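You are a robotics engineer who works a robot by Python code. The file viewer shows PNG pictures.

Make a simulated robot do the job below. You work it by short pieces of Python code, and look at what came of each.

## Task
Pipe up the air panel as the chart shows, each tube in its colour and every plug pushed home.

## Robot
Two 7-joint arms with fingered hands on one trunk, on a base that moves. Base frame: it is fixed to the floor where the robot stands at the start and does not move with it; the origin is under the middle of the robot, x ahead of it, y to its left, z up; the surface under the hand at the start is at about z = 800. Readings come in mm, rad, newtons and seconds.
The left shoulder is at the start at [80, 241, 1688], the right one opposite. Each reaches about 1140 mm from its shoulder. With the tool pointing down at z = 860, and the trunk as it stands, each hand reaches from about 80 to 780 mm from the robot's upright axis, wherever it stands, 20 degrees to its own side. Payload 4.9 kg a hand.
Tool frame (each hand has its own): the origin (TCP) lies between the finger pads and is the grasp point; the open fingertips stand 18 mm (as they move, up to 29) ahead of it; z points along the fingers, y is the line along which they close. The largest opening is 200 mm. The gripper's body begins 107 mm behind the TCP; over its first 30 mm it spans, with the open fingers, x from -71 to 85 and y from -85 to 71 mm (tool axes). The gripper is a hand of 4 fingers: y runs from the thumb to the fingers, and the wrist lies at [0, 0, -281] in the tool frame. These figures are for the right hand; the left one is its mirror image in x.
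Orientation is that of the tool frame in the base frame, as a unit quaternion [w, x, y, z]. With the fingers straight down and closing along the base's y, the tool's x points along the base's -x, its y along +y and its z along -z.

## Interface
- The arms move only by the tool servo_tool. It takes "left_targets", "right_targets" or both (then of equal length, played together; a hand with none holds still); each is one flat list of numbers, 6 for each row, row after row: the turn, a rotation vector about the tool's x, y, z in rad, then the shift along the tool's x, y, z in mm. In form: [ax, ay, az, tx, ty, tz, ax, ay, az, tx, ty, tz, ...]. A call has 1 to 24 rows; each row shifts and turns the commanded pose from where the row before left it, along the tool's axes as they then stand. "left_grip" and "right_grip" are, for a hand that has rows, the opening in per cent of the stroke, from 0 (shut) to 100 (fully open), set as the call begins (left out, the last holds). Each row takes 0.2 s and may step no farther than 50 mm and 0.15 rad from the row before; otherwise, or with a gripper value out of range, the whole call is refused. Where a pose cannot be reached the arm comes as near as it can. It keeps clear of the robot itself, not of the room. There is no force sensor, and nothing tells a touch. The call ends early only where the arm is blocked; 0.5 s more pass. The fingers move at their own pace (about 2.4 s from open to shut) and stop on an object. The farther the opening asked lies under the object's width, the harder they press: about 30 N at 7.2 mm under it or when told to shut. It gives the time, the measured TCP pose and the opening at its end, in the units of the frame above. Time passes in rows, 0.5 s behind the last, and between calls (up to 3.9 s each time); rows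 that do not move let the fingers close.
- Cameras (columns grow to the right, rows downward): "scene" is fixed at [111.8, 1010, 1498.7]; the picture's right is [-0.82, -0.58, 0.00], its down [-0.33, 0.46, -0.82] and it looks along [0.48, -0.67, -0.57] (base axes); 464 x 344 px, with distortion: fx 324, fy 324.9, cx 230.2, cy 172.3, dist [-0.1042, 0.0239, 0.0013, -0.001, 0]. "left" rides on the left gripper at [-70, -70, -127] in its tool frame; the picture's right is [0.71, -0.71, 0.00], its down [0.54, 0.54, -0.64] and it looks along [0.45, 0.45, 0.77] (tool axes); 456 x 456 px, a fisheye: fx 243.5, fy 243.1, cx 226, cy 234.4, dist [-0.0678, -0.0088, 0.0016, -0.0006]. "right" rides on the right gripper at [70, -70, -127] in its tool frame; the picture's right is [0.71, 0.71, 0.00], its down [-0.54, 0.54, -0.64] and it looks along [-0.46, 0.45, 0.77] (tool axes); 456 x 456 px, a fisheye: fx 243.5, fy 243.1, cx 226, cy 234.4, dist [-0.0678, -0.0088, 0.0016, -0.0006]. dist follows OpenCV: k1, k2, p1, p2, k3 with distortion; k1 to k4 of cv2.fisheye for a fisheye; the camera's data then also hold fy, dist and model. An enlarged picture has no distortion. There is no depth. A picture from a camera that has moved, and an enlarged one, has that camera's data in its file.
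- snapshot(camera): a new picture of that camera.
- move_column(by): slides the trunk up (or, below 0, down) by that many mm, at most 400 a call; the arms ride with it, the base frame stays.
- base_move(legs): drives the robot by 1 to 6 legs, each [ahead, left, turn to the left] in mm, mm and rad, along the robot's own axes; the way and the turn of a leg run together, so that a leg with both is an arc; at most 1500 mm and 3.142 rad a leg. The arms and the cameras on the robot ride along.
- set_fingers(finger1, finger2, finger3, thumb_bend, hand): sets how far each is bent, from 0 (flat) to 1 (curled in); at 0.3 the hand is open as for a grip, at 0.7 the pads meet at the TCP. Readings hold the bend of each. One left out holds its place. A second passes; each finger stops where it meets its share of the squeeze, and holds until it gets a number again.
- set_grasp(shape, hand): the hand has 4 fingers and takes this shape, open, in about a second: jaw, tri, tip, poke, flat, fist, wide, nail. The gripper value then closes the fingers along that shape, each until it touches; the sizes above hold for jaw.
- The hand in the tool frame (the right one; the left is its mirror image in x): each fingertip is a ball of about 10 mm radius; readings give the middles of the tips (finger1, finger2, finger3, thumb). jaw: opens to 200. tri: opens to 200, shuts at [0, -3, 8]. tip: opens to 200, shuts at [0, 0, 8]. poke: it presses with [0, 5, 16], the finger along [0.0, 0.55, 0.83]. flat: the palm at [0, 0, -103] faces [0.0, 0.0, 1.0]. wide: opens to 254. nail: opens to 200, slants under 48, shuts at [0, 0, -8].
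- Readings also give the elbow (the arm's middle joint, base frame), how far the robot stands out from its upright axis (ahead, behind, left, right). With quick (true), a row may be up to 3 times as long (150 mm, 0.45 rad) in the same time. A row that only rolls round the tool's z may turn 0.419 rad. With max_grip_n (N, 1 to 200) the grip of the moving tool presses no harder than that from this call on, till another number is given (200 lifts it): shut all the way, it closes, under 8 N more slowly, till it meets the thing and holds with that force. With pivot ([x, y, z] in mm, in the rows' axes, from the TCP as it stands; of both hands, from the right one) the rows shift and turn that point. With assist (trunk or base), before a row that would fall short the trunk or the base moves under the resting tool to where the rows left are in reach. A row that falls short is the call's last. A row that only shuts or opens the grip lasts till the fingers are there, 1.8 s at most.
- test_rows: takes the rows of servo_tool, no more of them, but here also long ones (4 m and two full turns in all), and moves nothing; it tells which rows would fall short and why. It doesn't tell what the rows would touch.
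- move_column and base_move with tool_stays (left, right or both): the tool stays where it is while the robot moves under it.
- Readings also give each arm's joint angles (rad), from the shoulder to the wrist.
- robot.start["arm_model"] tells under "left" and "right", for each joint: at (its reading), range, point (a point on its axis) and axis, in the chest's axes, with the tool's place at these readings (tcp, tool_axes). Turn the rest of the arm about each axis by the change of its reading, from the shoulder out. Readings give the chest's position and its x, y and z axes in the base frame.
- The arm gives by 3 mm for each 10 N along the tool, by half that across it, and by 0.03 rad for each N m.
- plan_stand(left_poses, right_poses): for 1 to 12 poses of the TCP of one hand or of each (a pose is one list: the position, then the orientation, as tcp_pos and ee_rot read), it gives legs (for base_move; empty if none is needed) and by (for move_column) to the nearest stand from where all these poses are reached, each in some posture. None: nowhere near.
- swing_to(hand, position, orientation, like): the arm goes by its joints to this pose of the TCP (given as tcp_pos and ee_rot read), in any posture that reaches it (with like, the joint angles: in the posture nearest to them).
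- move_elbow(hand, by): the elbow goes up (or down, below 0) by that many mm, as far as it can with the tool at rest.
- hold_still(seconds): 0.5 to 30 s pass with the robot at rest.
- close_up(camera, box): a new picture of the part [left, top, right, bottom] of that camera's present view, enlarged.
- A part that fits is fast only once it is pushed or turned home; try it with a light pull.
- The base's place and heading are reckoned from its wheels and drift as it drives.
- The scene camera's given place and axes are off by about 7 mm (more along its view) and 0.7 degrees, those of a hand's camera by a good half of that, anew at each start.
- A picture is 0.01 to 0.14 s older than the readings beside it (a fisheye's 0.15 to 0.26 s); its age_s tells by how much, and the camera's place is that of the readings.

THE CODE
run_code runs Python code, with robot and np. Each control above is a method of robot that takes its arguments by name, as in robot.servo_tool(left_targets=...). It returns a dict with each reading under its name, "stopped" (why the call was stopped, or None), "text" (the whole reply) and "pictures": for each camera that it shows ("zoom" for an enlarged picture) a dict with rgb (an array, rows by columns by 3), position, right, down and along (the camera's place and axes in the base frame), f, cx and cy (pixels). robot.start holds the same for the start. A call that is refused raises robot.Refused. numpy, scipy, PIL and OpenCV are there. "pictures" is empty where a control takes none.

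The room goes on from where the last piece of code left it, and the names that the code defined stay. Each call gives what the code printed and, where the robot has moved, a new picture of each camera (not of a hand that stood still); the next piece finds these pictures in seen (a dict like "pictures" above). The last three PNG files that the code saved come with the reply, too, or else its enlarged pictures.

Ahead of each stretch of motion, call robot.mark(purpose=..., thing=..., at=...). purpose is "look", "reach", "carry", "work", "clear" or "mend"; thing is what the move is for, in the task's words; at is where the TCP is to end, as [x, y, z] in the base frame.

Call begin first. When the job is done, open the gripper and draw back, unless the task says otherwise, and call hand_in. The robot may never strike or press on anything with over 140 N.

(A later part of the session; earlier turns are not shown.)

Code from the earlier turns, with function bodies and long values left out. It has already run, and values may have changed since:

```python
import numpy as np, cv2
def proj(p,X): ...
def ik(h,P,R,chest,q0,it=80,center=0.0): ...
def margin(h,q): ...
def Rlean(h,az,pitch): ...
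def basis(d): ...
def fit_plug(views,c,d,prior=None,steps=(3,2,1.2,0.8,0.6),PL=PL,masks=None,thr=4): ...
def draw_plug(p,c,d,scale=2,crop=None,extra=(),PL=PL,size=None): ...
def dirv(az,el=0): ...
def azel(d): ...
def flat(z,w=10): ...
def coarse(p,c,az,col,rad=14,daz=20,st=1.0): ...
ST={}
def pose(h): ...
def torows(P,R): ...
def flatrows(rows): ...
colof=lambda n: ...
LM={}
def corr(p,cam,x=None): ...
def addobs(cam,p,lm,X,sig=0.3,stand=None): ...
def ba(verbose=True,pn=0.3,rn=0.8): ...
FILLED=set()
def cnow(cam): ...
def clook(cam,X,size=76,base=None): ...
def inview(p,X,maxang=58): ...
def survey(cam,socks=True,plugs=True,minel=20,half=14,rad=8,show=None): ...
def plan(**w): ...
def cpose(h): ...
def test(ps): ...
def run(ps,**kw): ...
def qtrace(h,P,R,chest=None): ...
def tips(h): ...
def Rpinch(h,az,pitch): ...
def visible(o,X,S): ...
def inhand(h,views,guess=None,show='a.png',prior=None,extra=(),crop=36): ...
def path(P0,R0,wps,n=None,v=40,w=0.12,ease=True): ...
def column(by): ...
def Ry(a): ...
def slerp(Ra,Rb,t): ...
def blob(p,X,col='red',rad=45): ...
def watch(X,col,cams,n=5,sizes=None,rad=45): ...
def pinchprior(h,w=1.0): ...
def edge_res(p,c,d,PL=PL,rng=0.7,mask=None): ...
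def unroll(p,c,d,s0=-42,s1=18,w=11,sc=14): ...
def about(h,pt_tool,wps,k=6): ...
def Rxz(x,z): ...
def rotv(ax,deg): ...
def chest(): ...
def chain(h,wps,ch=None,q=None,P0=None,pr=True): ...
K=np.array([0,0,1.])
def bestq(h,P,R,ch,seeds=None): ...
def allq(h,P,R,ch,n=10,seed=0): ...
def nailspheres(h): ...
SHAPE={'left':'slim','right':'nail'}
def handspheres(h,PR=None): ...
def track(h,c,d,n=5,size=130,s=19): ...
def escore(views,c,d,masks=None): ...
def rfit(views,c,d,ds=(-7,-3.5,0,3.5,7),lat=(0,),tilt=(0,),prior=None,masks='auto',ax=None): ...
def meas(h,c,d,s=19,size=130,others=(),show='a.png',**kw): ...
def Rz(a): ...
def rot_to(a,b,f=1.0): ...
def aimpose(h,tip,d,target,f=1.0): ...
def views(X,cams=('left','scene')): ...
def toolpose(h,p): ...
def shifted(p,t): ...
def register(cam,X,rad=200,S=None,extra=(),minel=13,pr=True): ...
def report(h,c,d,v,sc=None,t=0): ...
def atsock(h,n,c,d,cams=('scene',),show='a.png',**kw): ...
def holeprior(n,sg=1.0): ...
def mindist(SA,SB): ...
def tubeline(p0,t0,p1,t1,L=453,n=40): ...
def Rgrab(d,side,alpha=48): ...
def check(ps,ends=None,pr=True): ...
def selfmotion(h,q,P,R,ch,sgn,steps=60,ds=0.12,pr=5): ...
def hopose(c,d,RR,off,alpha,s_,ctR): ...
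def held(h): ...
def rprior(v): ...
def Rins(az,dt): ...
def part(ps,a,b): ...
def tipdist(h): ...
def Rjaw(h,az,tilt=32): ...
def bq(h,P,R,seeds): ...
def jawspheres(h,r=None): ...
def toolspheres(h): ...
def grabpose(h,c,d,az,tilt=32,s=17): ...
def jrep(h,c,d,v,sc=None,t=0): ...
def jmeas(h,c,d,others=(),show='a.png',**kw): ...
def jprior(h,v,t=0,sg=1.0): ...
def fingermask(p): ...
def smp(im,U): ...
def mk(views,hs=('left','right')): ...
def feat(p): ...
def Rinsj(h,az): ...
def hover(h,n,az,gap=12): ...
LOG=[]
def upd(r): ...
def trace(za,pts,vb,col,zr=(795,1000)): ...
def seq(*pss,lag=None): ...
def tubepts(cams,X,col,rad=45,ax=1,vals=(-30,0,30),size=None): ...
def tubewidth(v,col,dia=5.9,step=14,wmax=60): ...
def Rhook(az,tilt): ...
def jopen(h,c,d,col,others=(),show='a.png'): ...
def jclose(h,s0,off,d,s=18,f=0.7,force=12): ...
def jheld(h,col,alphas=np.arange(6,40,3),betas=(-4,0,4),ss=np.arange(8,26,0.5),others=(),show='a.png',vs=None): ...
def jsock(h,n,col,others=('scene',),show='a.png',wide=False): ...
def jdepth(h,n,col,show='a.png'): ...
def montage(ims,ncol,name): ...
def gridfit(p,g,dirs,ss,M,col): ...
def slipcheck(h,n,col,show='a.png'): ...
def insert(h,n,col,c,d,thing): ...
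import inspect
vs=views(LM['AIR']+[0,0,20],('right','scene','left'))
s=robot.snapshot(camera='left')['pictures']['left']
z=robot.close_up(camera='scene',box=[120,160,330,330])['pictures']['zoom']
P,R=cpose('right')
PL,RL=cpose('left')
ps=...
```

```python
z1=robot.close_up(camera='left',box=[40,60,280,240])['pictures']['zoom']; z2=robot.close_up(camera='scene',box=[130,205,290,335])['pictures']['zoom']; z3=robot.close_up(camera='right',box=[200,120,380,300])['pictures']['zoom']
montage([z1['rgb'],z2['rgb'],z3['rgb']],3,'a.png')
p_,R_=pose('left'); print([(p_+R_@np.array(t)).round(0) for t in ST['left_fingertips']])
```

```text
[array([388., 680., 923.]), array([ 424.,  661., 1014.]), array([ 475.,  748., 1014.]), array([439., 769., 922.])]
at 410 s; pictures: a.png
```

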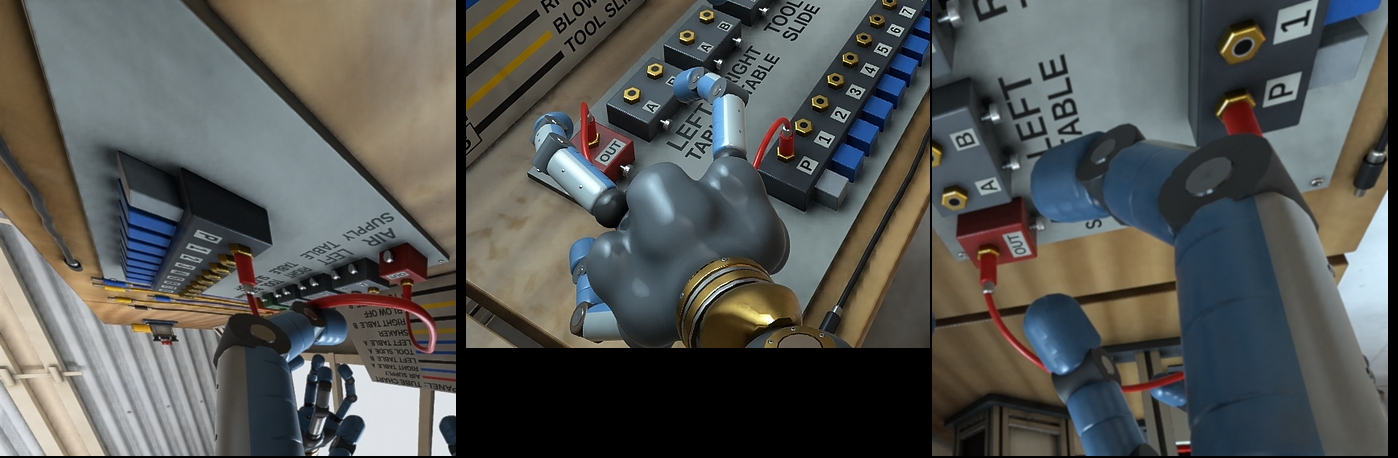

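```python
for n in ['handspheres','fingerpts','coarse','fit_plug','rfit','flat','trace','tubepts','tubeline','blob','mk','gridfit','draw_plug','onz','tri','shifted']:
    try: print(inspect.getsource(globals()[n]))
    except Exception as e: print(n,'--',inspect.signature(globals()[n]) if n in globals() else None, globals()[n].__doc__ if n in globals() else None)
S=handspheres('left',(np.zeros(3),np.eye(3))); print(np.round(S).astype(int).tolist() if not isinstance(S,tuple) else S)
```

```text
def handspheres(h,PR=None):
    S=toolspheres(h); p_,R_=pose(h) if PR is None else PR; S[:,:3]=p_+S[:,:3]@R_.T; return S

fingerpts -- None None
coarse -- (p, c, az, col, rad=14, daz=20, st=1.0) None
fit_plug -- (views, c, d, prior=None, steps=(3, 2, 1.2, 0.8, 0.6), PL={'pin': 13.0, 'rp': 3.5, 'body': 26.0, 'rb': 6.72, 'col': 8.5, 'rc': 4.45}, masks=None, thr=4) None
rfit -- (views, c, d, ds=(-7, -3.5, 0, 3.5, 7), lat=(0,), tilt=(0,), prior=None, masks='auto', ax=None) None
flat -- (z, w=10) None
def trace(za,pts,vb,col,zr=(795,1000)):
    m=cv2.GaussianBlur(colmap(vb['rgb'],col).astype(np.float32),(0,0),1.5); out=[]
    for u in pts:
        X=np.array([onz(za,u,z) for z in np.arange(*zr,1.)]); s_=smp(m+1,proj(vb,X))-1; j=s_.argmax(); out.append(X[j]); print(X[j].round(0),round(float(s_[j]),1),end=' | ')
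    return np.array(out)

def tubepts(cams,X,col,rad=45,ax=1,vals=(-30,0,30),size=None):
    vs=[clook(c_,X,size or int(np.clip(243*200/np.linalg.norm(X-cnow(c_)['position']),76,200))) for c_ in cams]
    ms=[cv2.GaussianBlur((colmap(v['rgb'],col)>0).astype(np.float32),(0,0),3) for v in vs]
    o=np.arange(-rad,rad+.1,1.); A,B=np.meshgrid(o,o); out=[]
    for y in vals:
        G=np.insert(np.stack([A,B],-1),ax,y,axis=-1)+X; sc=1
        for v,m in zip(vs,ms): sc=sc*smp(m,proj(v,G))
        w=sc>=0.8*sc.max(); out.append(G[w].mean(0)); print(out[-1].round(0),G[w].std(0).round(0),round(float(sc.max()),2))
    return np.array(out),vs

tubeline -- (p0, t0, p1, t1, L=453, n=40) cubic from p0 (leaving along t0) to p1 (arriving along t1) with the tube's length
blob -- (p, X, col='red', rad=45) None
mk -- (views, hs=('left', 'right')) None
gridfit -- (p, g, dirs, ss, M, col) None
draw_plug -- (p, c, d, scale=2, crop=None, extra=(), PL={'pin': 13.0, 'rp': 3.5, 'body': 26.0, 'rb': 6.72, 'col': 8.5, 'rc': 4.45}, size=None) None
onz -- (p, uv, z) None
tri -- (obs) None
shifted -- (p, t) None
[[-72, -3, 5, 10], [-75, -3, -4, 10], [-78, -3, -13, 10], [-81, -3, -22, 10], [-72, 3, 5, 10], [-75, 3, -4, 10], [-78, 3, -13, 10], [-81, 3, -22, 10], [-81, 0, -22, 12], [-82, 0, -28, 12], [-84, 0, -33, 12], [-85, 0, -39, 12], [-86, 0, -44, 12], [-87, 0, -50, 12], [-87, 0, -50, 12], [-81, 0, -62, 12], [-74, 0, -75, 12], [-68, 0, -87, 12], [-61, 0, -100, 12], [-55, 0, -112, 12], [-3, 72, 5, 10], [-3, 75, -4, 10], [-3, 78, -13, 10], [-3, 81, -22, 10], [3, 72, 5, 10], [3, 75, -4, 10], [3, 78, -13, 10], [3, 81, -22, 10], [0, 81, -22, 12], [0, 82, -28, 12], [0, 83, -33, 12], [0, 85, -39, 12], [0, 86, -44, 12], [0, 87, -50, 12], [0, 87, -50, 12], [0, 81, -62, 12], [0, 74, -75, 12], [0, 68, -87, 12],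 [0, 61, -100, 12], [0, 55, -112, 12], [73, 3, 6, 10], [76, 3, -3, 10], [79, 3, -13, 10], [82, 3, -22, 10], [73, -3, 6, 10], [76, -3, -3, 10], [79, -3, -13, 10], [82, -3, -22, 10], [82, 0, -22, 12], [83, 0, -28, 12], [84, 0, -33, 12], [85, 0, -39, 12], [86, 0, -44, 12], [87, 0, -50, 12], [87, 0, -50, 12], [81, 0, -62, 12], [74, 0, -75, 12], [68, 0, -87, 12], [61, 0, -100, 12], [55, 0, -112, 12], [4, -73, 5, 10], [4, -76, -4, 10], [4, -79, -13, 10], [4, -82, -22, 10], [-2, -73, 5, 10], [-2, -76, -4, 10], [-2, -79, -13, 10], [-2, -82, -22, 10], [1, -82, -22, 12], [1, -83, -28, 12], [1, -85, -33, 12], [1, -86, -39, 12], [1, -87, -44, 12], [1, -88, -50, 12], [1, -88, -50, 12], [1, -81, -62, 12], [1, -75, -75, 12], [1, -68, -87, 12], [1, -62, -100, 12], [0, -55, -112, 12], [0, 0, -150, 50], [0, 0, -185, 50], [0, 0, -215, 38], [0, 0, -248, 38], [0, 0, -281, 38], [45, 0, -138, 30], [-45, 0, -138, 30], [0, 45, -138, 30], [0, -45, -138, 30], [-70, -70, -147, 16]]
at 410 s; pictures: none, as the robot has not moved
```

```python
AM=robot.start['arm_model']
for h in('left','right'): print(h,[np.round(j['range'],2).tolist() for j in AM[h]['joints']] if 'joints' in AM[h] else AM[h].keys())
print(ST['chest position'],ST['stands out'],ST['trunk travel left (down, up)'],ST["left joints allow a turn about the tool's z of"],ST["right joints allow a turn about the tool's z of"])
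print(list(LM.keys()))
print([ (l.get('right_shape'),l.get('right_fingertips'),l.get('right_gripper_width')) for l in LOG if isinstance(l,dict) and l.get('right_shape')=='nail'][-8:])
for az in(150,170):
    print('az',az)
    wl=[(np.array([450,450,1080.]),Rjaw('left',135,50)),(np.array([560,40,900.]),Rjaw('left',125,32)),(np.array([550,120,1200.]),Rjaw('left',125,50)),(LM['1']+[0,0,40],Rjaw('left',az,19)),(LM['4']+[0,0,20],Rjaw('left',az,19)),(LM['8']+[0,0,20],Rjaw('left',az,19))]
    chain('left',wl)
wr=[(np.array([358,57,900.]),Rlean('right',185,0)),(np.array([370,57,801.]),Rlean('right',185,0)),(np.array([450,0,1100.]),Rlean('right',220,30)),(np.array([540,-60,1290.]),Rlean('right',245,55)),(np.array([590,0,920.]),Rlean('right',270,40)),(np.array([590,20,920.]),Rjaw('right',-100,32)),(LM['RTA']+[0,0,20],Rjaw('right',-100,19))]
chain('right',wr)
```

```text
left dict_keys(['at', 'range', 'point', 'axis', 'slides', 'tcp', 'tool_axes'])
right dict_keys(['at', 'range', 'point', 'axis', 'slides', 'tcp', 'tool_axes'])
[-8.9, 193.4, 1491.4] [615.0, 300.0, 719.0, 316.0] [-508.0, 332.0] [0.698, -5.585] [4.014, -2.793]
['P', '1', '2', '3', '4', '5', '6', '7', 'AIR', 'LTA', 'LTB', 'RTA', 'RTB', 'TSA', 'TSB', 'BLOW', 'SHK', '8', 'U:redR', 'T:bA_R', 'T:bB_near', 'T:y1_near', 'T:bC_near', 'T:y2_near', 'T:y2_far', 'T:bC_far', 'T:redL', 'T:k1_L', 'T:k1_R']
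[]
az 150
left [ 450.  450. 1080.] q [-0.79 -0.67  1.01  2.45  1.1  -1.25 -1.38] worst 0.0 marg 0.11 elbow [ -93.  642. 1127.] wrist [ 298.  602. 1260.]
left [560.  40. 900.] q [-1.13  0.12  0.6   1.78  0.17 -1.37 -1.21] worst 0.0 marg 0.12 elbow [ 124.  366. 1052.] wrist [ 475.  162. 1138.]
left [ 550.  120. 1200.] q [-0.94  0.22  0.63  2.37  0.39 -1.81 -1.23] worst 0.0 marg 0.2 elbow [ 163.  342. 1063.] wrist [ 427.  296. 1380.]
left [403. 505. 884.] q [-0.73 -0.6   0.73  2.25  0.51 -1.46 -1.13] worst 0.0 marg 0.11 elbow [ -85.  607. 1106.] wrist [ 324.  550. 1150.]
left [413. 391. 864.] q [-0.78 -0.51  0.51  2.24  0.3  -1.45 -0.93] worst 0.0 marg 0.31 elbow [ -53.  579. 1084.] wrist [ 334.  437. 1130.]
left [427. 240. 864.] q [-0.87 -0.31  0.3   2.15  0.07 -1.52 -0.7 ] worst 0.0 marg 0.34 elbow [  12.  517. 1054.] wrist [ 348.  285. 1130.]
az 170
left [ 450.  450. 1080.] q [-0.79 -0.67  1.01  2.45  1.1  -1.25 -1.38] worst 0.0 marg 0.11 elbow [ -93.  642. 1127.] wrist [ 298.  602. 1260.]
left [560.  40. 900.] q [-1.13  0.12  0.6   1.78  0.17 -1.37 -1.21] worst 0.0 marg 0.12 elbow [ 124.  366. 1052.] wrist [ 475.  162. 1138.]
left [ 550.  120. 1200.] q [-0.94  0.22  0.63  2.37  0.39 -1.81 -1.23] worst 0.0 marg 0.2 elbow [ 163.  342. 1063.] wrist [ 427.  296. 1380.]
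left [403. 505. 884.] q [-0.7  -0.61  0.64  2.29  0.34 -1.44 -0.74] worst 0.0 marg 0.08 elbow [ -92.  598. 1105.] wrist [ 313.  521. 1150.]
left [413. 391. 864.] q [-0.74 -0.5   0.41  2.25  0.12 -1.46 -0.54] worst 0.0 marg 0.28 elbow [ -56.  568. 1081.] wrist [ 323.  407. 1130.]
left [427. 240. 864.] q [-0.82 -0.29  0.19  2.14 -0.09 -1.56 -0.32] worst 0.0 marg 0.33 elbow [  13.  503. 1051.] wrist [ 337.  255. 1130.]
right [358.  57. 900.] q [ 0.87  1.2  -2.28  2.27  0.82 -1.33 -0.03] worst 0.0 marg 0.28 elbow [ 352. -339. 1305.] wrist [ 358.   57. 1181.]
right [370.  57. 801.] q [ 0.87  1.07 -2.36  2.04  0.72 -1.22 -0.12] worst 0.0 marg 0.2 elbow [ 331. -319. 1252.] wrist [ 370.   57. 1082.]
right [ 450.    0. 1100.] q [ 1.25  1.62 -2.13  2.57  0.68 -0.88 -0.66] worst 11.9 marg 0.0 elbow [ 238. -463. 1492.] wrist [ 349.  -93. 1340.]
right [ 540.  -60. 1290.] q [ 1.36  2.16 -2.14  2.27  0.49  0.43 -0.59] worst 22.1 marg 0.0 elbow [ 179. -416. 1723.] wrist [ 442. -267. 1440.]
right [590.   0. 920.] q [ 0.77  1.59 -2.51  1.64 -0.19  0.42 -0.41] worst 0.0 marg 0.04 elbow [ 404. -343. 1468.] wrist [ 590. -180. 1135.]
right [590.  20. 920.] q [ 0.63  1.7  -2.57  1.78 -0.05  0.14  0.51] worst 29.1 marg 0.0 elbow [ 439. -296. 1516.] wrist [ 572. -113. 1168.]
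right [584. 470. 864.] q [-0.47  1.65 -2.57  1.26 -0.45  0.21  1.85] worst 213.8 marg 0.0 elbow [ 455.  174. 1492.] wrist [ 530.  444. 1186.]
at 410 s; pictures: none, as the robot has not moved
```

```python
for h in('left','right'): print(h,np.round(AM[h]['range'],2).tolist())
print(ST['right_elbow'],ST['left_elbow'])
from scipy.spatial.transform import Rotation as Rot
def longrows(h,wps,P0=None):
    P,R=cpose(h) if P0 is None else P0; out=[]
    for Pn,Rn in wps:
        out+=list(Rot.from_matrix(R.T@Rn).as_rotvec())+list(R.T@(np.array(Pn)-P)); P,R=np.array(Pn,float),Rn
    return [float(x) for x in out]
def tlong(**kw):
    r=robot.test_rows(**{h+'_targets':longrows(h,w) for h,w in kw.items()}); print(r['text'][:900]); return r
r=tlong(right=wr)
wl=[(np.array([450,450,1080.]),Rjaw('left',135,50)),(np.array([560,40,900.]),Rjaw('left',125,32)),(np.array([550,120,1200.]),Rjaw('left',125,50)),(LM['1']+[0,0,40],Rjaw('left',160,19)),(LM['4']+[0,0,20],Rjaw('left',160,19)),(LM['8']+[0,0,20],Rjaw('left',160,19))]
r=tlong(left=wl)
print(type(LOG[0]),LOG[0] if not isinstance(LOG[0],dict) else LOG[0].keys())
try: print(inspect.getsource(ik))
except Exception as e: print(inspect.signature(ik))
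```

```text
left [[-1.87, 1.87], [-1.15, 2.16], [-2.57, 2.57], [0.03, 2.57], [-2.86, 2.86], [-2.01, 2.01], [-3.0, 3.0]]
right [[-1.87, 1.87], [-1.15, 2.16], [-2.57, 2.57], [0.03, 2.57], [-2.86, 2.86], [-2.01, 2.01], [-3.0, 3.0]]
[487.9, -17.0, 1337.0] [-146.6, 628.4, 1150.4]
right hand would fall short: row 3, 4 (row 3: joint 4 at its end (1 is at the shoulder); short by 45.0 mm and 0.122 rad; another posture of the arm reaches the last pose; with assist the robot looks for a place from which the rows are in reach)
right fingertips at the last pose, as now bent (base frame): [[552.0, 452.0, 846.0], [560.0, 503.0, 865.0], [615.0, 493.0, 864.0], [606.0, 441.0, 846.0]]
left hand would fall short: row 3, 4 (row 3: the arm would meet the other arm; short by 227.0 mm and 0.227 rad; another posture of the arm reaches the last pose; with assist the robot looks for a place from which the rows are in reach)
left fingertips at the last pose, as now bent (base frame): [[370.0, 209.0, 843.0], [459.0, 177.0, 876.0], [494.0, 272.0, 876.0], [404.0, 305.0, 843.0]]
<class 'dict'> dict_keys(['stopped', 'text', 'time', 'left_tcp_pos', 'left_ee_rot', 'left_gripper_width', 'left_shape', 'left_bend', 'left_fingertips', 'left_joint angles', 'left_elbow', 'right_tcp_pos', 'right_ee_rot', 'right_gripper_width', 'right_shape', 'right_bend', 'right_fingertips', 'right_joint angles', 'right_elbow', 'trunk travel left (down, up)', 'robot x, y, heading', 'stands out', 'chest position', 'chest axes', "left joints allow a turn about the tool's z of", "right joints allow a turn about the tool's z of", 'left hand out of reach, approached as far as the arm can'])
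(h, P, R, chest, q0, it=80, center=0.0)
at 410 s; pictures: scene
```

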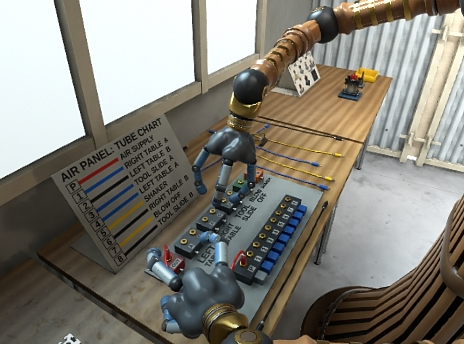

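```python
print({k:v.round(1) for k,v in LM.items() if k.startswith('T:')})
wr=[(np.array([372,57,910.]),Rlean('right',185,0)),(np.array([372,57,801.]),Rlean('right',185,0)),(np.array([385,50,880.]),Rlean('right',185,0)),(np.array([520,-30,1060.]),Rlean('right',230,22)),(np.array([590,-70,1270.]),Rlean('right',250,55)),(np.array([610,-10,920.]),Rlean('right',265,35)),(np.array([610,20,920.]),Rjaw('right',-100,32)),(LM['RTA']+[0,0,80],Rjaw('right',-100,19)),(LM['RTA']+[0,0,20],Rjaw('right',-100,19))]
r=tlong(right=wr)
def bestq(h,P,R,ch=None,n=25,seed=0):
    ch=chest() if ch is None else ch; rg=np.array(AM[h]['range']); rs=np.random.RandomState(seed); out=[]
    q0=np.array(ST[h+'_joint angles'])
    for i in range(n):
        q,e1,e2=ik(h,np.array(P,float),R,ch,np.clip(q0+rs.randn(7)*0.5*(i>0),rg[:,0]+.05,rg[:,1]-.05),it=60,center=0.05)
        if e1<1 and e2<0.01: out.append((margin(h,q),q))
    out.sort(key=lambda t:-t[0]); return out
for P,R in wr:
    o=bestq('right',P,R,n=10); print(np.round(P),[(round(m,2),q.round(1).tolist()) for m,q in o[:1]],len(o))
print([(round(l['time']),l['right_shape'],l['right_fingertips'],l['right_gripper_width']) for l in LOG if 'nail' in str(l.get('right_shape'))][-6:], set(str(l.get('right_shape')) for l in LOG))
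```

```text
{'T:bA_R': array([ 786. , -242.3,  806.2]), 'T:bB_near': array([368.5,  59.5, 806.1]), 'T:y1_near': array([371.7,   6.5, 806. ]), 'T:bC_near': array([452.4, -49.4, 806.2]), 'T:y2_near': array([ 413.6, -232.3,  806.1]), 'T:y2_far': array([905.7, -94.7, 806.1]), 'T:bC_far': array([961. , -24.7, 806.2]), 'T:redL': array([686.2, 347.4, 806.1]), 'T:k1_L': array([281., 657., 806.]), 'T:k1_R': array([327. , 144.1, 806.1])}
every row is in reach
right fingertips at the last pose, as now bent (base frame): [[552.0, 452.0, 846.0], [560.0, 503.0, 865.0], [615.0, 493.0, 864.0], [606.0, 441.0, 846.0]]
[372.  57. 910.] [(0.31, [1.1, 0.9, -2.2, 2.3, 0.7, -1.7, -0.4])] 10
[372.  57. 801.] [(0.28, [1.2, 0.8, -2.3, 2.0, 0.6, -1.5, -0.5])] 10
[385.  50. 880.] [(0.38, [1.2, 0.8, -2.2, 2.2, 0.7, -1.6, -0.4])] 10
[ 520.  -30. 1060.] [(0.27, [1.4, 0.9, -1.7, 2.3, 1.0, -1.5, -1.6])] 10
[ 590.  -70. 1270.] [(0.49, [1.4, 0.9, -1.2, 2.1, 1.7, -1.4, -2.2])] 10
[610. -10. 920.] [(0.38, [1.1, 1.1, -1.9, 1.7, 1.6, -1.0, -2.6])] 6
[610.  20. 920.] [(0.68, [1.2, 0.8, -1.7, 1.7, 1.2, -1.2, -1.7])] 7
[584. 470. 924.] [(0.91, [0.0, 1.1, -1.7, 1.3, 1.1, -1.1, -0.8])] 10
[584. 470. 864.] [(0.97, [-0.0, 1.0, -1.6, 1.2, 1.0, -1.0, -0.9])] 10
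[] {'jaw'}
at 410 s; pictures: scene
```

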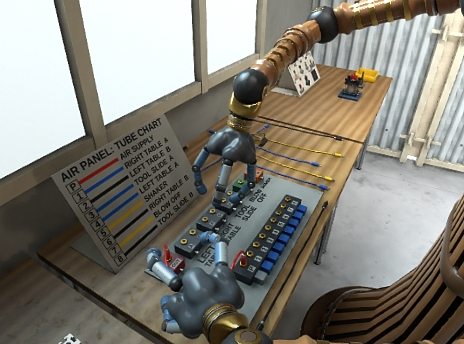

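```python
print(len(LOG))
for l in LOG:
    for h in('left','right'):
        f=l.get(h+'_fingertips')
        if f is not None and abs(f[0][0])>105 and abs(f[1][1])<40 and f[0][2]<0: print(round(l['time'],1),h,np.round(f).astype(int).tolist(),l[h+'_gripper_width'],np.round(l[h+'_tcp_pos']).astype(int).tolist()) if round(l['time'])%3==0 else None
```

```text
32
at 410 s; pictures: none, as the robot has not moved
```

```python
pre=np.array([372,59,905.]); Rp=Rlean('right',185,0)
robot.mark(purpose='reach',thing='blue tube plug (port 1 to right table A)',at=[370,59,801])
upd(robot.set_grasp(shape='nail',hand='right')); SHAPE['right']='nail'; print(ST['right_fingertips'])
PL,RL=cpose('left'); back=-dirv(-30)
pr_=plan(right=[(np.array([440,230,985.]),slerp(cpose('right')[1],Rp,0.6)),(pre,Rp)],v=40)
pl_=plan(left=[(PL+10*back-[0,0,10],RL),(PL+85*back-[0,0,15],RL)],v=11)
ps=seq(pr_,pl_); print(len(ps['left'][0])); test(ps)
run(ps,right_grip=13,left_grip=100)
print(ST['right_fingertips'],ST['right_gripper_width'])
```

```text
[[136.1, -0.4, -4.8], [0.1, 107.9, 9.0], [-136.0, -0.1, -5.4], [0.7, -108.5, 9.3]]
14
right at [371.8  59.8 905.3] err [-0.2  0.8  0.3] [ 2.  0. -3.] q [0.798, 1.264, -2.278, 2.264, 0.855, -1.283, 0.033] t 414.5
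left at [361.1 751.7 959.4] err [11.  -7.5  6.1] [-51. -40.  58.] q [-0.476, -0.744, 1.164, 1.73, 1.927, -1.134, -2.328] t 414.5
[[144.4, 0.3, -12.1], [-0.2, 21.7, -8.0], [-147.1, 0.0, -13.2], [0.4, -23.4, -7.8]] 25.7
at 415 s; pictures: scene, right, left
```

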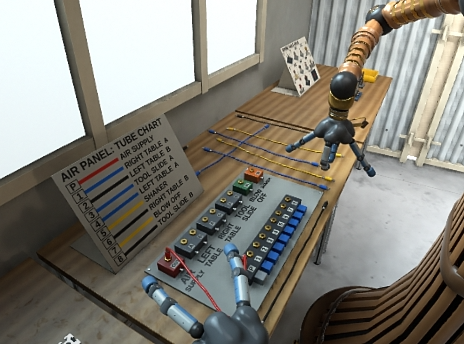

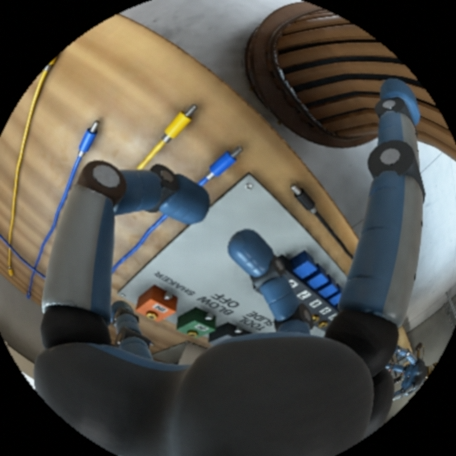

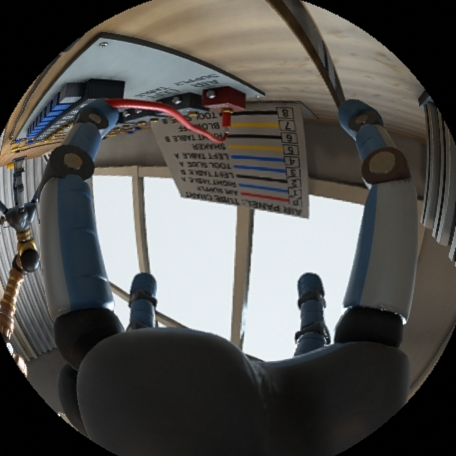

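```python
p_,R_=pose('left'); tips=[(p_+R_@np.array(t)) for t in ST['left_fingertips']]; print(np.round(tips),ST['left_fingertips'],ST['left_bend'])
z1=robot.close_up(camera='left',box=[50,70,170,190])['pictures']['zoom']; z2=robot.close_up(camera='scene',box=[150,225,290,335])['pictures']['zoom']; z3=clook('scene',LM['P']+[0,0,20],76); z4=clook('scene',LM['AIR']+[0,0,20],76)
montage([z1['rgb'],z2['rgb'],z3['rgb'],z4['rgb']],2,'a.png')
```

```text
[[ 309.  689.  887.]
 [ 359.  668. 1031.]
 [ 428.  807. 1028.]
 [ 378.  828.  882.]] [[-108.8, 0.6, 8.7], [0.1, 109.6, 9.2], [110.1, 0.4, 7.9], [-0.2, -109.7, 8.6]] [0.3, 0.3, 0.3, 0.3]
at 415 s; pictures: a.png
```

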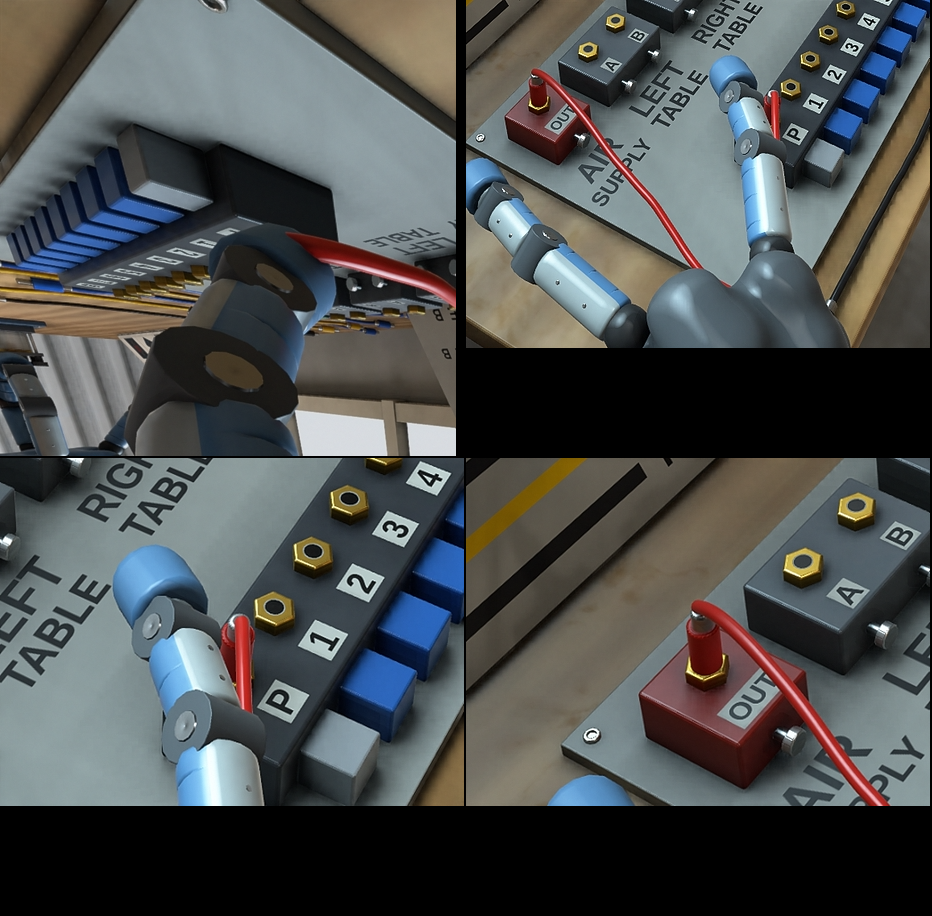

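```python
PL,RL=cpose('left'); fw=dirv(-30)
robot.mark(purpose='mend',thing='red tube caught on the left finger',at=(PL+65*fw+[0,0,55]).tolist())
run(plan(left=[(PL+45*fw+[0,0,5],RL),(PL+65*fw+[0,0,55],RL)],v=18))
```

```text
left at [ 407.6  726.6 1011.8] err [ 1.2 -0.1  3.5] [2. 2. 4.] q [-0.592, -0.792, 1.203, 1.895, 1.822, -1.059, -2.129] t 416.3
at 416 s; pictures: scene, left
```

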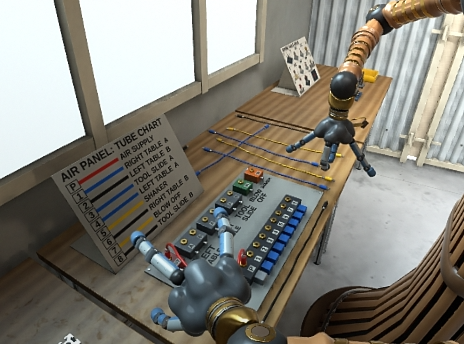

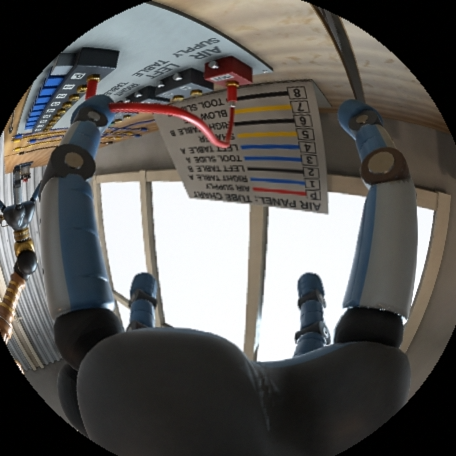

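```python
p_,R_=pose('left'); tips=[(p_+R_@np.array(t)) for t in ST['left_fingertips']]; print(np.round(tips))
z1=clook('left',tips[0],76); z2=clook('scene',tips[0],76); z3=clook('right',tips[0],76); z4=robot.close_up(camera='left',box=[50,50,260,200])['pictures']['zoom']
montage([z1['rgb'],z2['rgb'],z3['rgb'],z4['rgb']],2,'a.png')
print([proj(z,tips[0]).round() for z in(z1,z2,z3)])
```

```text
[[ 348.  671.  937.]
 [ 404.  639. 1079.]
 [ 480.  774. 1080.]
 [ 425.  806.  937.]]
[array([295., 293.]), array([233., 174.]), array([131.,  97.])]
at 416 s; pictures: a.png
```

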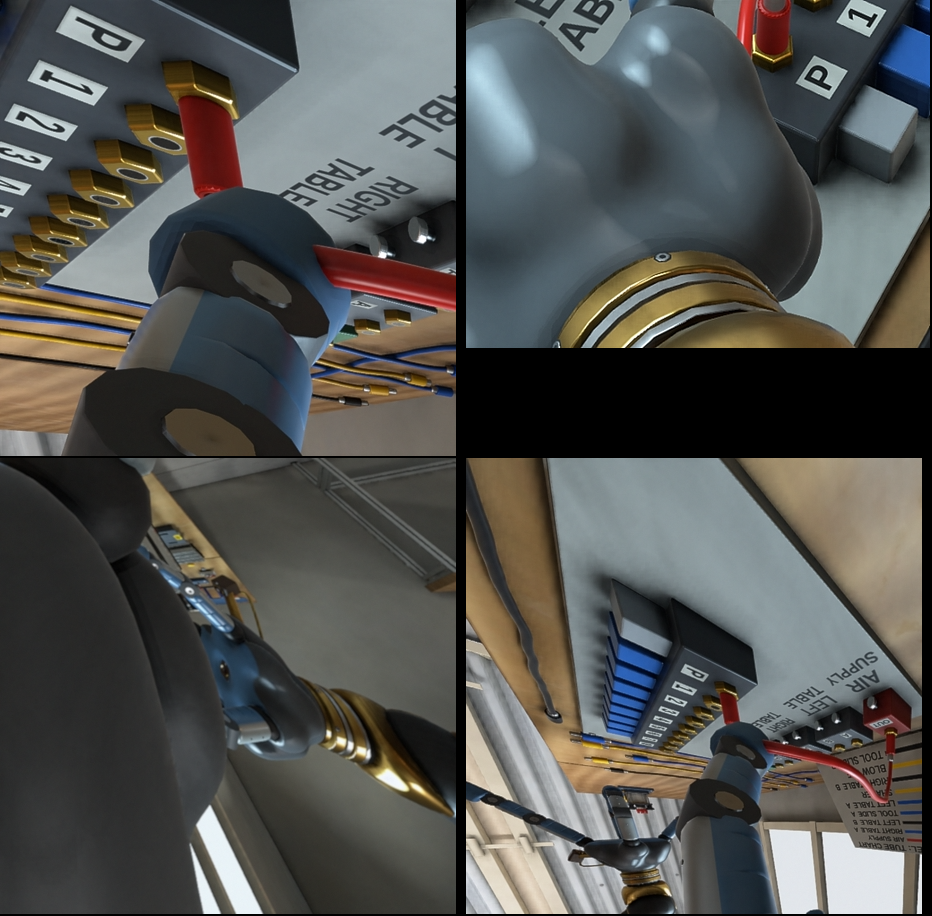

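```python
R2=Rjaw('left',160,80); tip=np.array([385,665,935.]); P2=tip-R2@np.array([-45,0,8.])
print(P2.round())
ps=plan(left=[(P2,R2)],n=9); test(ps)
for i,(P,R) in enumerate(zip(*ps['left'])):
    w=max(45,110-i*0.2*42); t=P+R@np.array([-w,0,8]); print(t.round(),round(np.linalg.norm(t-LM['P']-34.5*K)),end=' | ')
robot.mark(purpose='mend',thing='red tube caught on the left finger',at=P2.tolist())
run(ps,left_grip=35)
p_,R_=pose('left'); tips=[(p_+R_@np.array(t)) for t in ST['left_fingertips']]; print(np.round(tips))
z1=clook('left',tips[0]-10*R_[:,2],110); z2=clook('scene',tips[0],76)
montage([z1['rgb'],z2['rgb']],2,'a.png')
```

```text
[394. 696. 968.]
[346. 671. 934.] 150 | [352. 672. 936.] 149 | [359. 670. 936.] 146 | [364. 669. 935.] 143 | [370. 668. 935.] 141 | [374. 667. 936.] 139 | [379. 667. 936.] 138 | [383. 667. 937.] 138 | [385. 667. 937.] 138 | [385. 665. 935.] 136 | left at [394.9 696.8 970.7] err [1.2 1.1 3. ] [ 5.  1. -2.] q [-0.239, -0.646, 0.944, 1.813, 1.974, -1.016, -2.433] t 418.6
[[ 385.  667.  938.]
 [ 398.  660. 1002.]
 [ 419.  722. 1002.]
 [ 410.  730.  934.]]
at 419 s; pictures: scene, left, a.png
```

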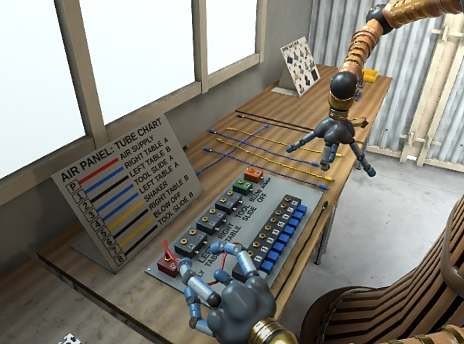

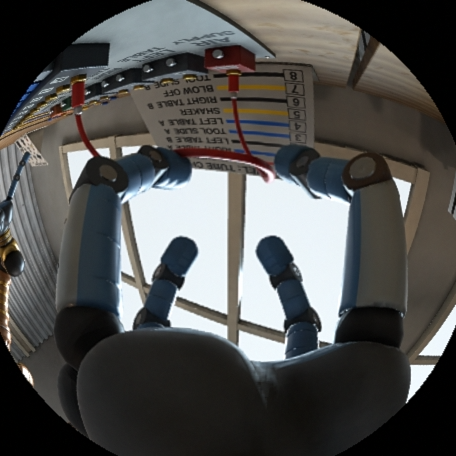

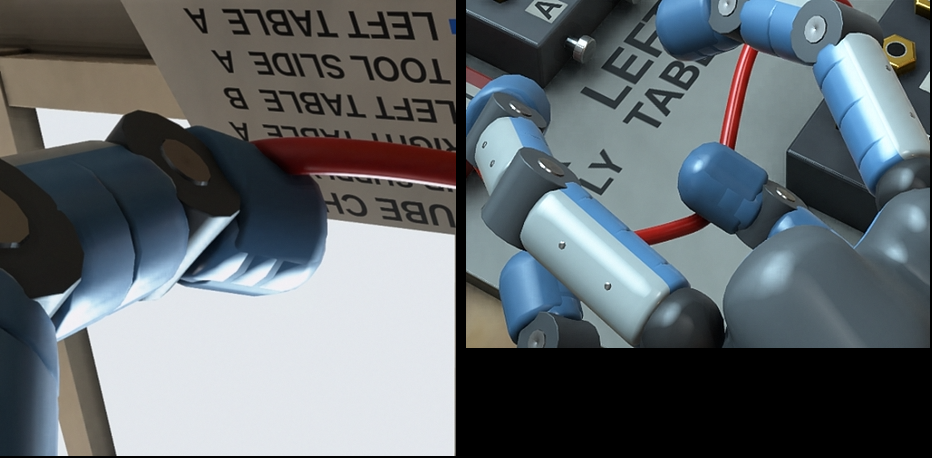

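```python
R2=Rjaw('left',155,68); P2=np.array([438,674,915.])
ps=plan(left=[(P2,R2)],n=5); test(ps)
robot.mark(purpose='mend',thing='red tube caught on the left finger',at=P2.tolist())
run(ps,left_grip=45)
upd(robot.set_fingers(finger1=0.92,hand='left')); print(ST['left_bend'],ST['left_fingertips'])
p_,R_=pose('left'); tips=[(p_+R_@np.array(t)) for t in ST['left_fingertips']]; print(np.round(tips),np.linalg.norm(tips[0]-LM['P']-34.5*K))
z0=robot.snapshot(camera='left')['pictures']['left']; z1=clook('left',tips[0],130); z2=clook('scene',tips[0],100)
montage([z0['rgb'],z1['rgb'],z2['rgb']],3,'a.png')
```

```text
left at [438.3 675.6 919.4] err [0.3 1.6 4.4] [-2.  0.  2.] q [-0.464, -0.66, 0.976, 1.803, 1.745, -0.915, -2.255] t 420.2
[0.6, 0.52, 0.52, 0.52] [[-38.5, -0.6, 3.8], [0.5, 54.7, 8.1], [54.4, -0.2, 8.7], [0.7, -54.4, 7.8]]
[[421. 654. 892.]
 [442. 631. 953.]
 [475. 701. 952.]
 [448. 714. 881.]] 114.42886531352625
at 422 s; pictures: scene, left, a.png
```

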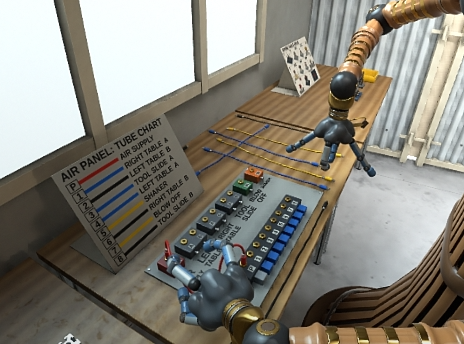

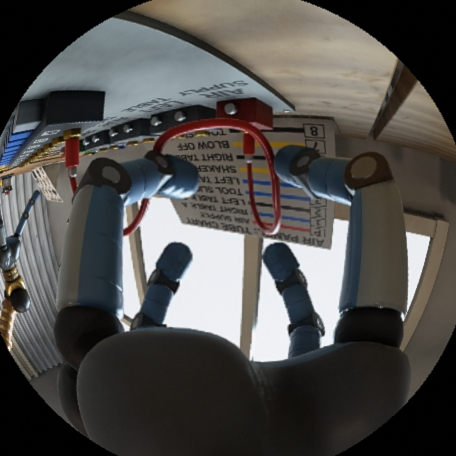

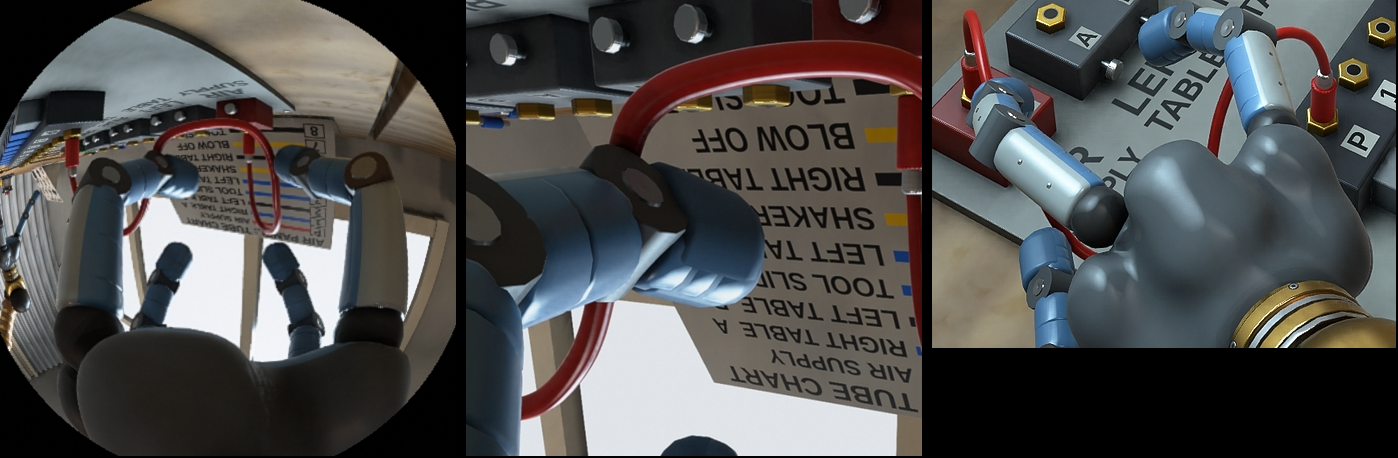

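```python
PL,RL=cpose('left')
robot.mark(purpose='clear',thing='red tube',at=(PL+[0,0,70]).tolist())
run(plan(left=[(PL+[5,-2,70],RL)],v=22),left_grip=35)
```

```text
left at [444.1 672.7 989.1] err [1.1 0.7 4.1] [ 0. -1.  3.] q [-0.487, -0.716, 1.025, 1.965, 1.693, -0.906, -2.072] t 423.1
at 423 s; pictures: scene, left
```

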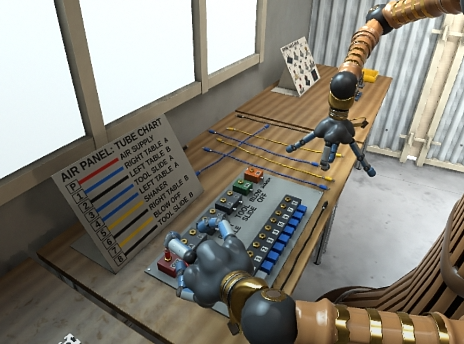

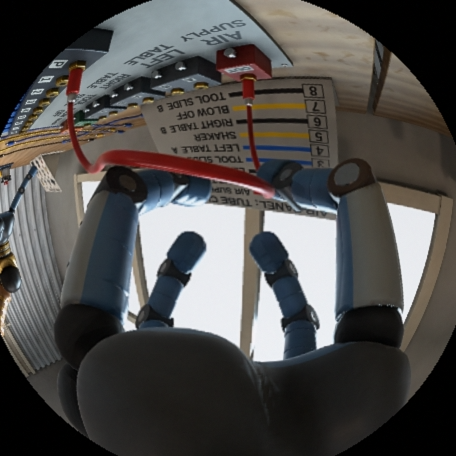

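```python
z1=robot.close_up(camera='left',box=[55,90,215,250])['pictures']['zoom']; z2=robot.close_up(camera='left',box=[190,90,350,250])['pictures']['zoom']; z3=robot.close_up(camera='scene',box=[150,205,270,305])['pictures']['zoom']
montage([z1['rgb'],z2['rgb'],z3['rgb']],3,'a.png'); print(ST['left_fingertips'])
X=LM['T:bB_near']; v=clook('right',X,110)
r_=coarse(v,np.array([358,58,805.8]),185,'blue'); print(r_)
```

```text
[[-27.8, 0.0, 6.1], [0.2, 37.2, 5.8], [37.9, 0.0, 6.3], [-0.4, -39.3, 6.5]]
(array([360. ,  59. , 805.8]), array([-0.9961947 , -0.08715574,  0.        ]), 1.73)
at 424 s; pictures: a.png
```

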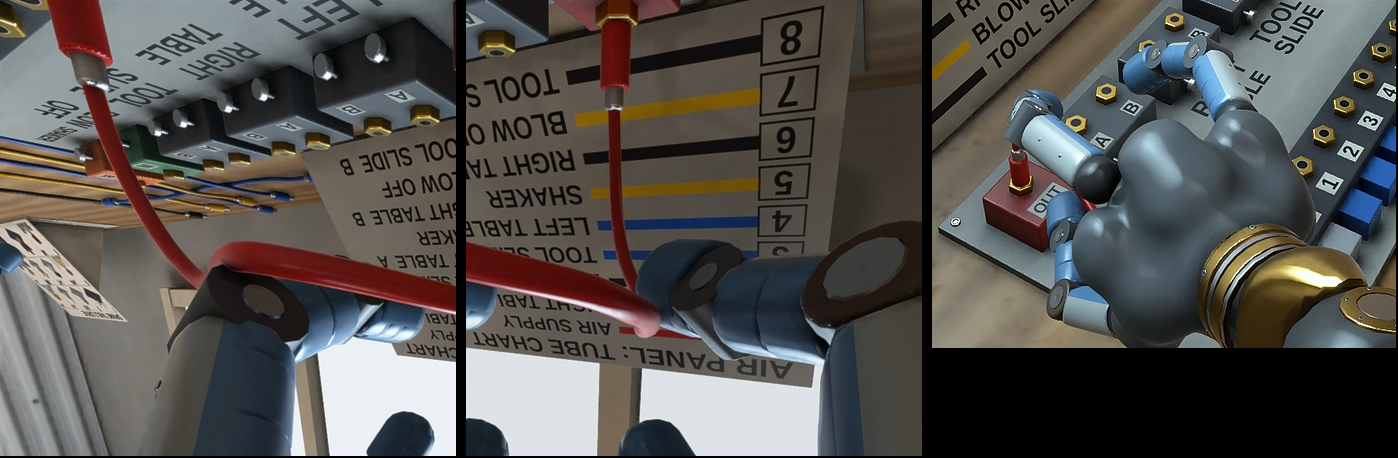

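```python
PL,RL=cpose('left')
robot.mark(purpose='clear',thing='red tube',at=(PL+[0,15,15]).tolist())
run(plan(left=[(PL+[0,15,15],RL)],n=5),left_grip=75)
```

```text
left at [ 443.2  688.5 1003.1] err [0.2 1.5 3.1] [-0. -2.  5.] q [-0.51, -0.717, 1.08, 1.967, 1.705, -0.934, -2.051] t 425.0
at 425 s; pictures: scene, left
```

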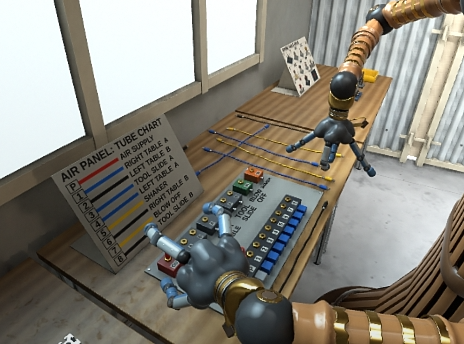

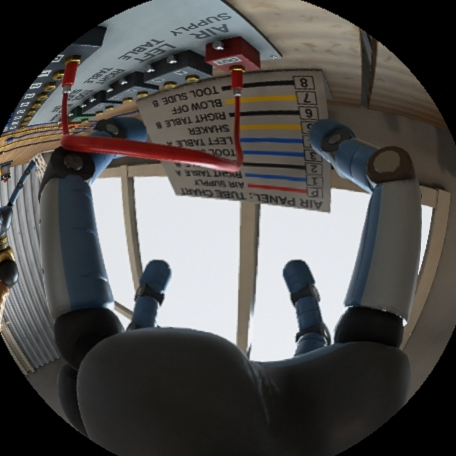

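```python
def lying(h,c0,az,col,show='a.png',rad=14,daz=20):
    d0=dirv(az); v=clook(h,np.array(c0)-10*d0,int(np.clip(243*85/np.linalg.norm(np.array(c0)-cnow(h)['position']),76,200)))
    c,d,sc=coarse(v,np.array([c0[0],c0[1],805.8]),az,col,rad=rad,daz=daz)
    c,d,q=fit_plug([v],c,d,prior=flat(805.8),masks=mk([v]))
    print('plug',c.round(1),azel(d),sc,q)
    montage([draw_plug(v,c,d,3,45,size=500)],1,show); return c,d
cA,dA=lying('right',[360,59,805.8],185,'blue')
```

```text
plug [359.9  58.9 805.8] (-175.3, -0.1) 1.71 (116, 118, 0.06)
at 425 s; pictures: a.png
```

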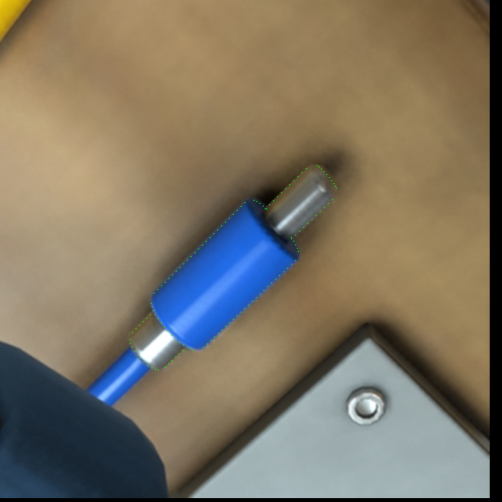

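```python
g=cA-13*dA; g[2]=801; Rp=Rlean('right',177,0); PL,RL=cpose('left')
robot.mark(purpose='reach',thing='blue tube plug (port 1 to right table A)',at=g.tolist())
pr_=plan(right=[(g+[0,0,14],Rp),(g,Rp)],v=22); pl_=plan(left=[(PL+[0,0,80],RL)],n=len(pr_['right'][0])-1)
run(seq(pr_,pl_))
run(plan(right=[(g,Rp)],n=1),right_grip=0,max_grip_n=5)
print(ST['right_fingertips'],ST['right_gripper_width'])
```

```text
right at [369.1  62.8 804.2] err [-3.7  2.8  3.2] [6. 8. 4.] q [0.817, 1.112, -2.374, 2.053, 0.738, -1.187, 0.077] t 426.7
left at [ 444.   690.8 1082.4] err [1.  3.8 2.4] [-1. -1.  2.] q [-0.559, -0.785, 1.18, 2.119, 1.686, -0.939, -1.859] t 426.7
right at [371.6  61.5 803.7] err [-1.2  1.5  2.7] [ 4. -2.  4.] q [0.817, 1.112, -2.375, 2.054, 0.726, -1.19, 0.082] t 428.2
[[132.8, -0.1, -1.7], [0.4, 14.7, -10.9], [-135.4, 0.2, -4.9], [0.0, -13.8, -8.7]] 14.3
at 428 s; pictures: scene, right, left
```

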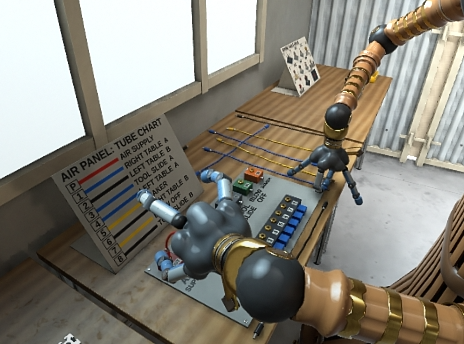

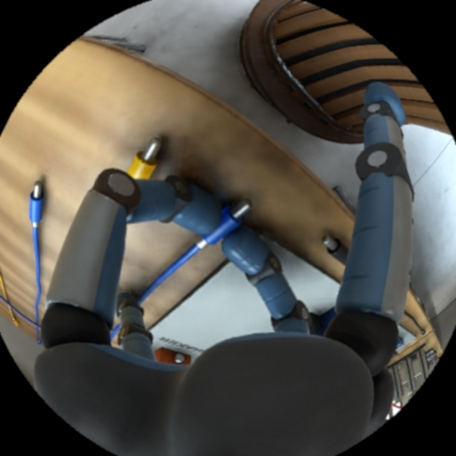

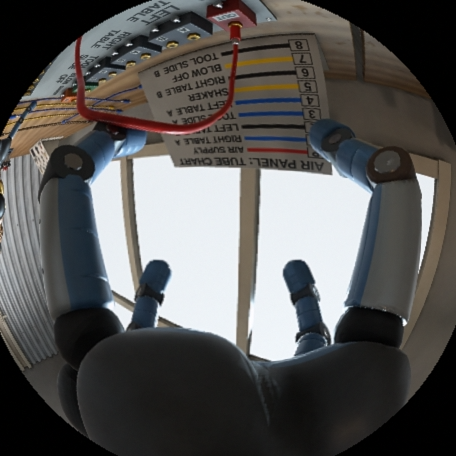

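```python
z1=clook('right',pose('right')[0],76); z2=robot.close_up(camera='left',box=[55,50,195,190])['pictures']['zoom']; z3=robot.close_up(camera='scene',box=[135,185,265,295])['pictures']['zoom']
montage([z1['rgb'],z2['rgb'],z3['rgb']],3,'a.png')
p_,R_=pose('left'); print([(p_+R_@np.array(t)).round(0) for t in ST['left_fingertips']], cnow('left')['position'])
```

```text
[array([ 405.,  640., 1026.]), array([ 446.,  622., 1136.]), array([ 496.,  730., 1137.]), array([ 456.,  749., 1026.])] [ 300.90357694  753.26854893 1041.33114182]
at 428 s; pictures: a.png
```

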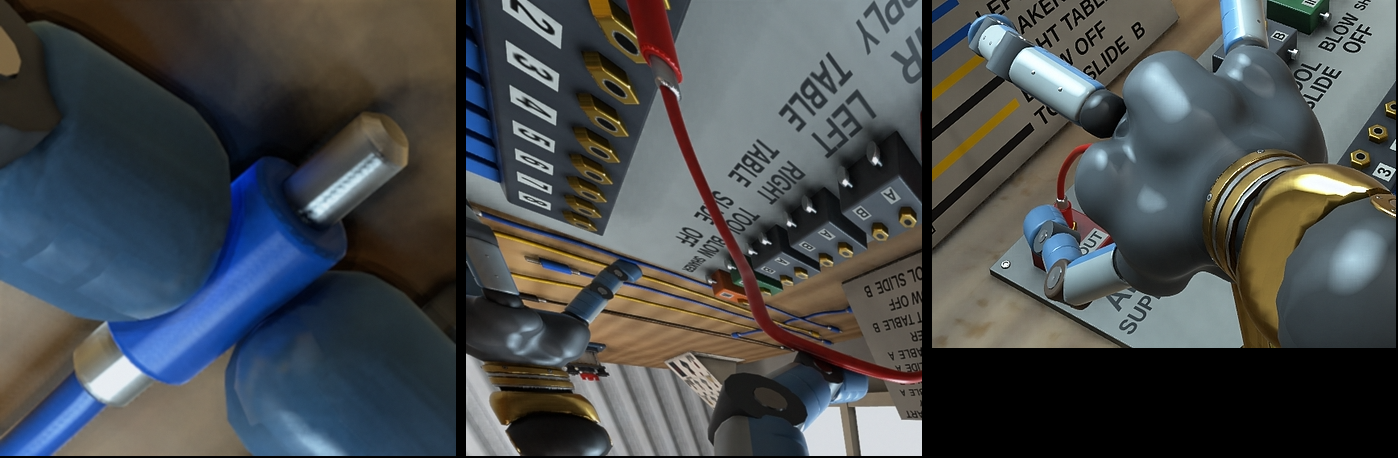

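```python
P,R=cpose('right'); PL,RL=cpose('left')
robot.mark(purpose='carry',thing='blue tube',at=(P+[0,0,40]).tolist())
pr_=plan(right=[(P+[0,0,40],R)],n=6,ease=False); pl_=plan(left=[(PL+[8,-92,0],RL)],n=6)
run(seq(pr_,pl_),left_grip=31)
print(ST['right_fingertips'],ST['right_gripper_width'])
```

```text
right at [371.6  59.7 839.5] err [-1.2 -0.3 -1.5] [-2.  8.  2.] q [0.819, 1.157, -2.34, 2.126, 0.775, -1.234, 0.096] t 430.7
left at [ 452.6  597.3 1084.3] err [1.6 2.3 4.3] [-1. -0.  5.] q [-0.464, -0.789, 0.956, 2.285, 1.485, -0.826, -1.724] t 430.7
[[121.3, -0.1, 3.9], [-0.2, 16.1, -9.0], [-126.0, -0.1, 1.9], [0.3, -11.4, -8.8]] 10.2
at 431 s; pictures: scene, right, left
```

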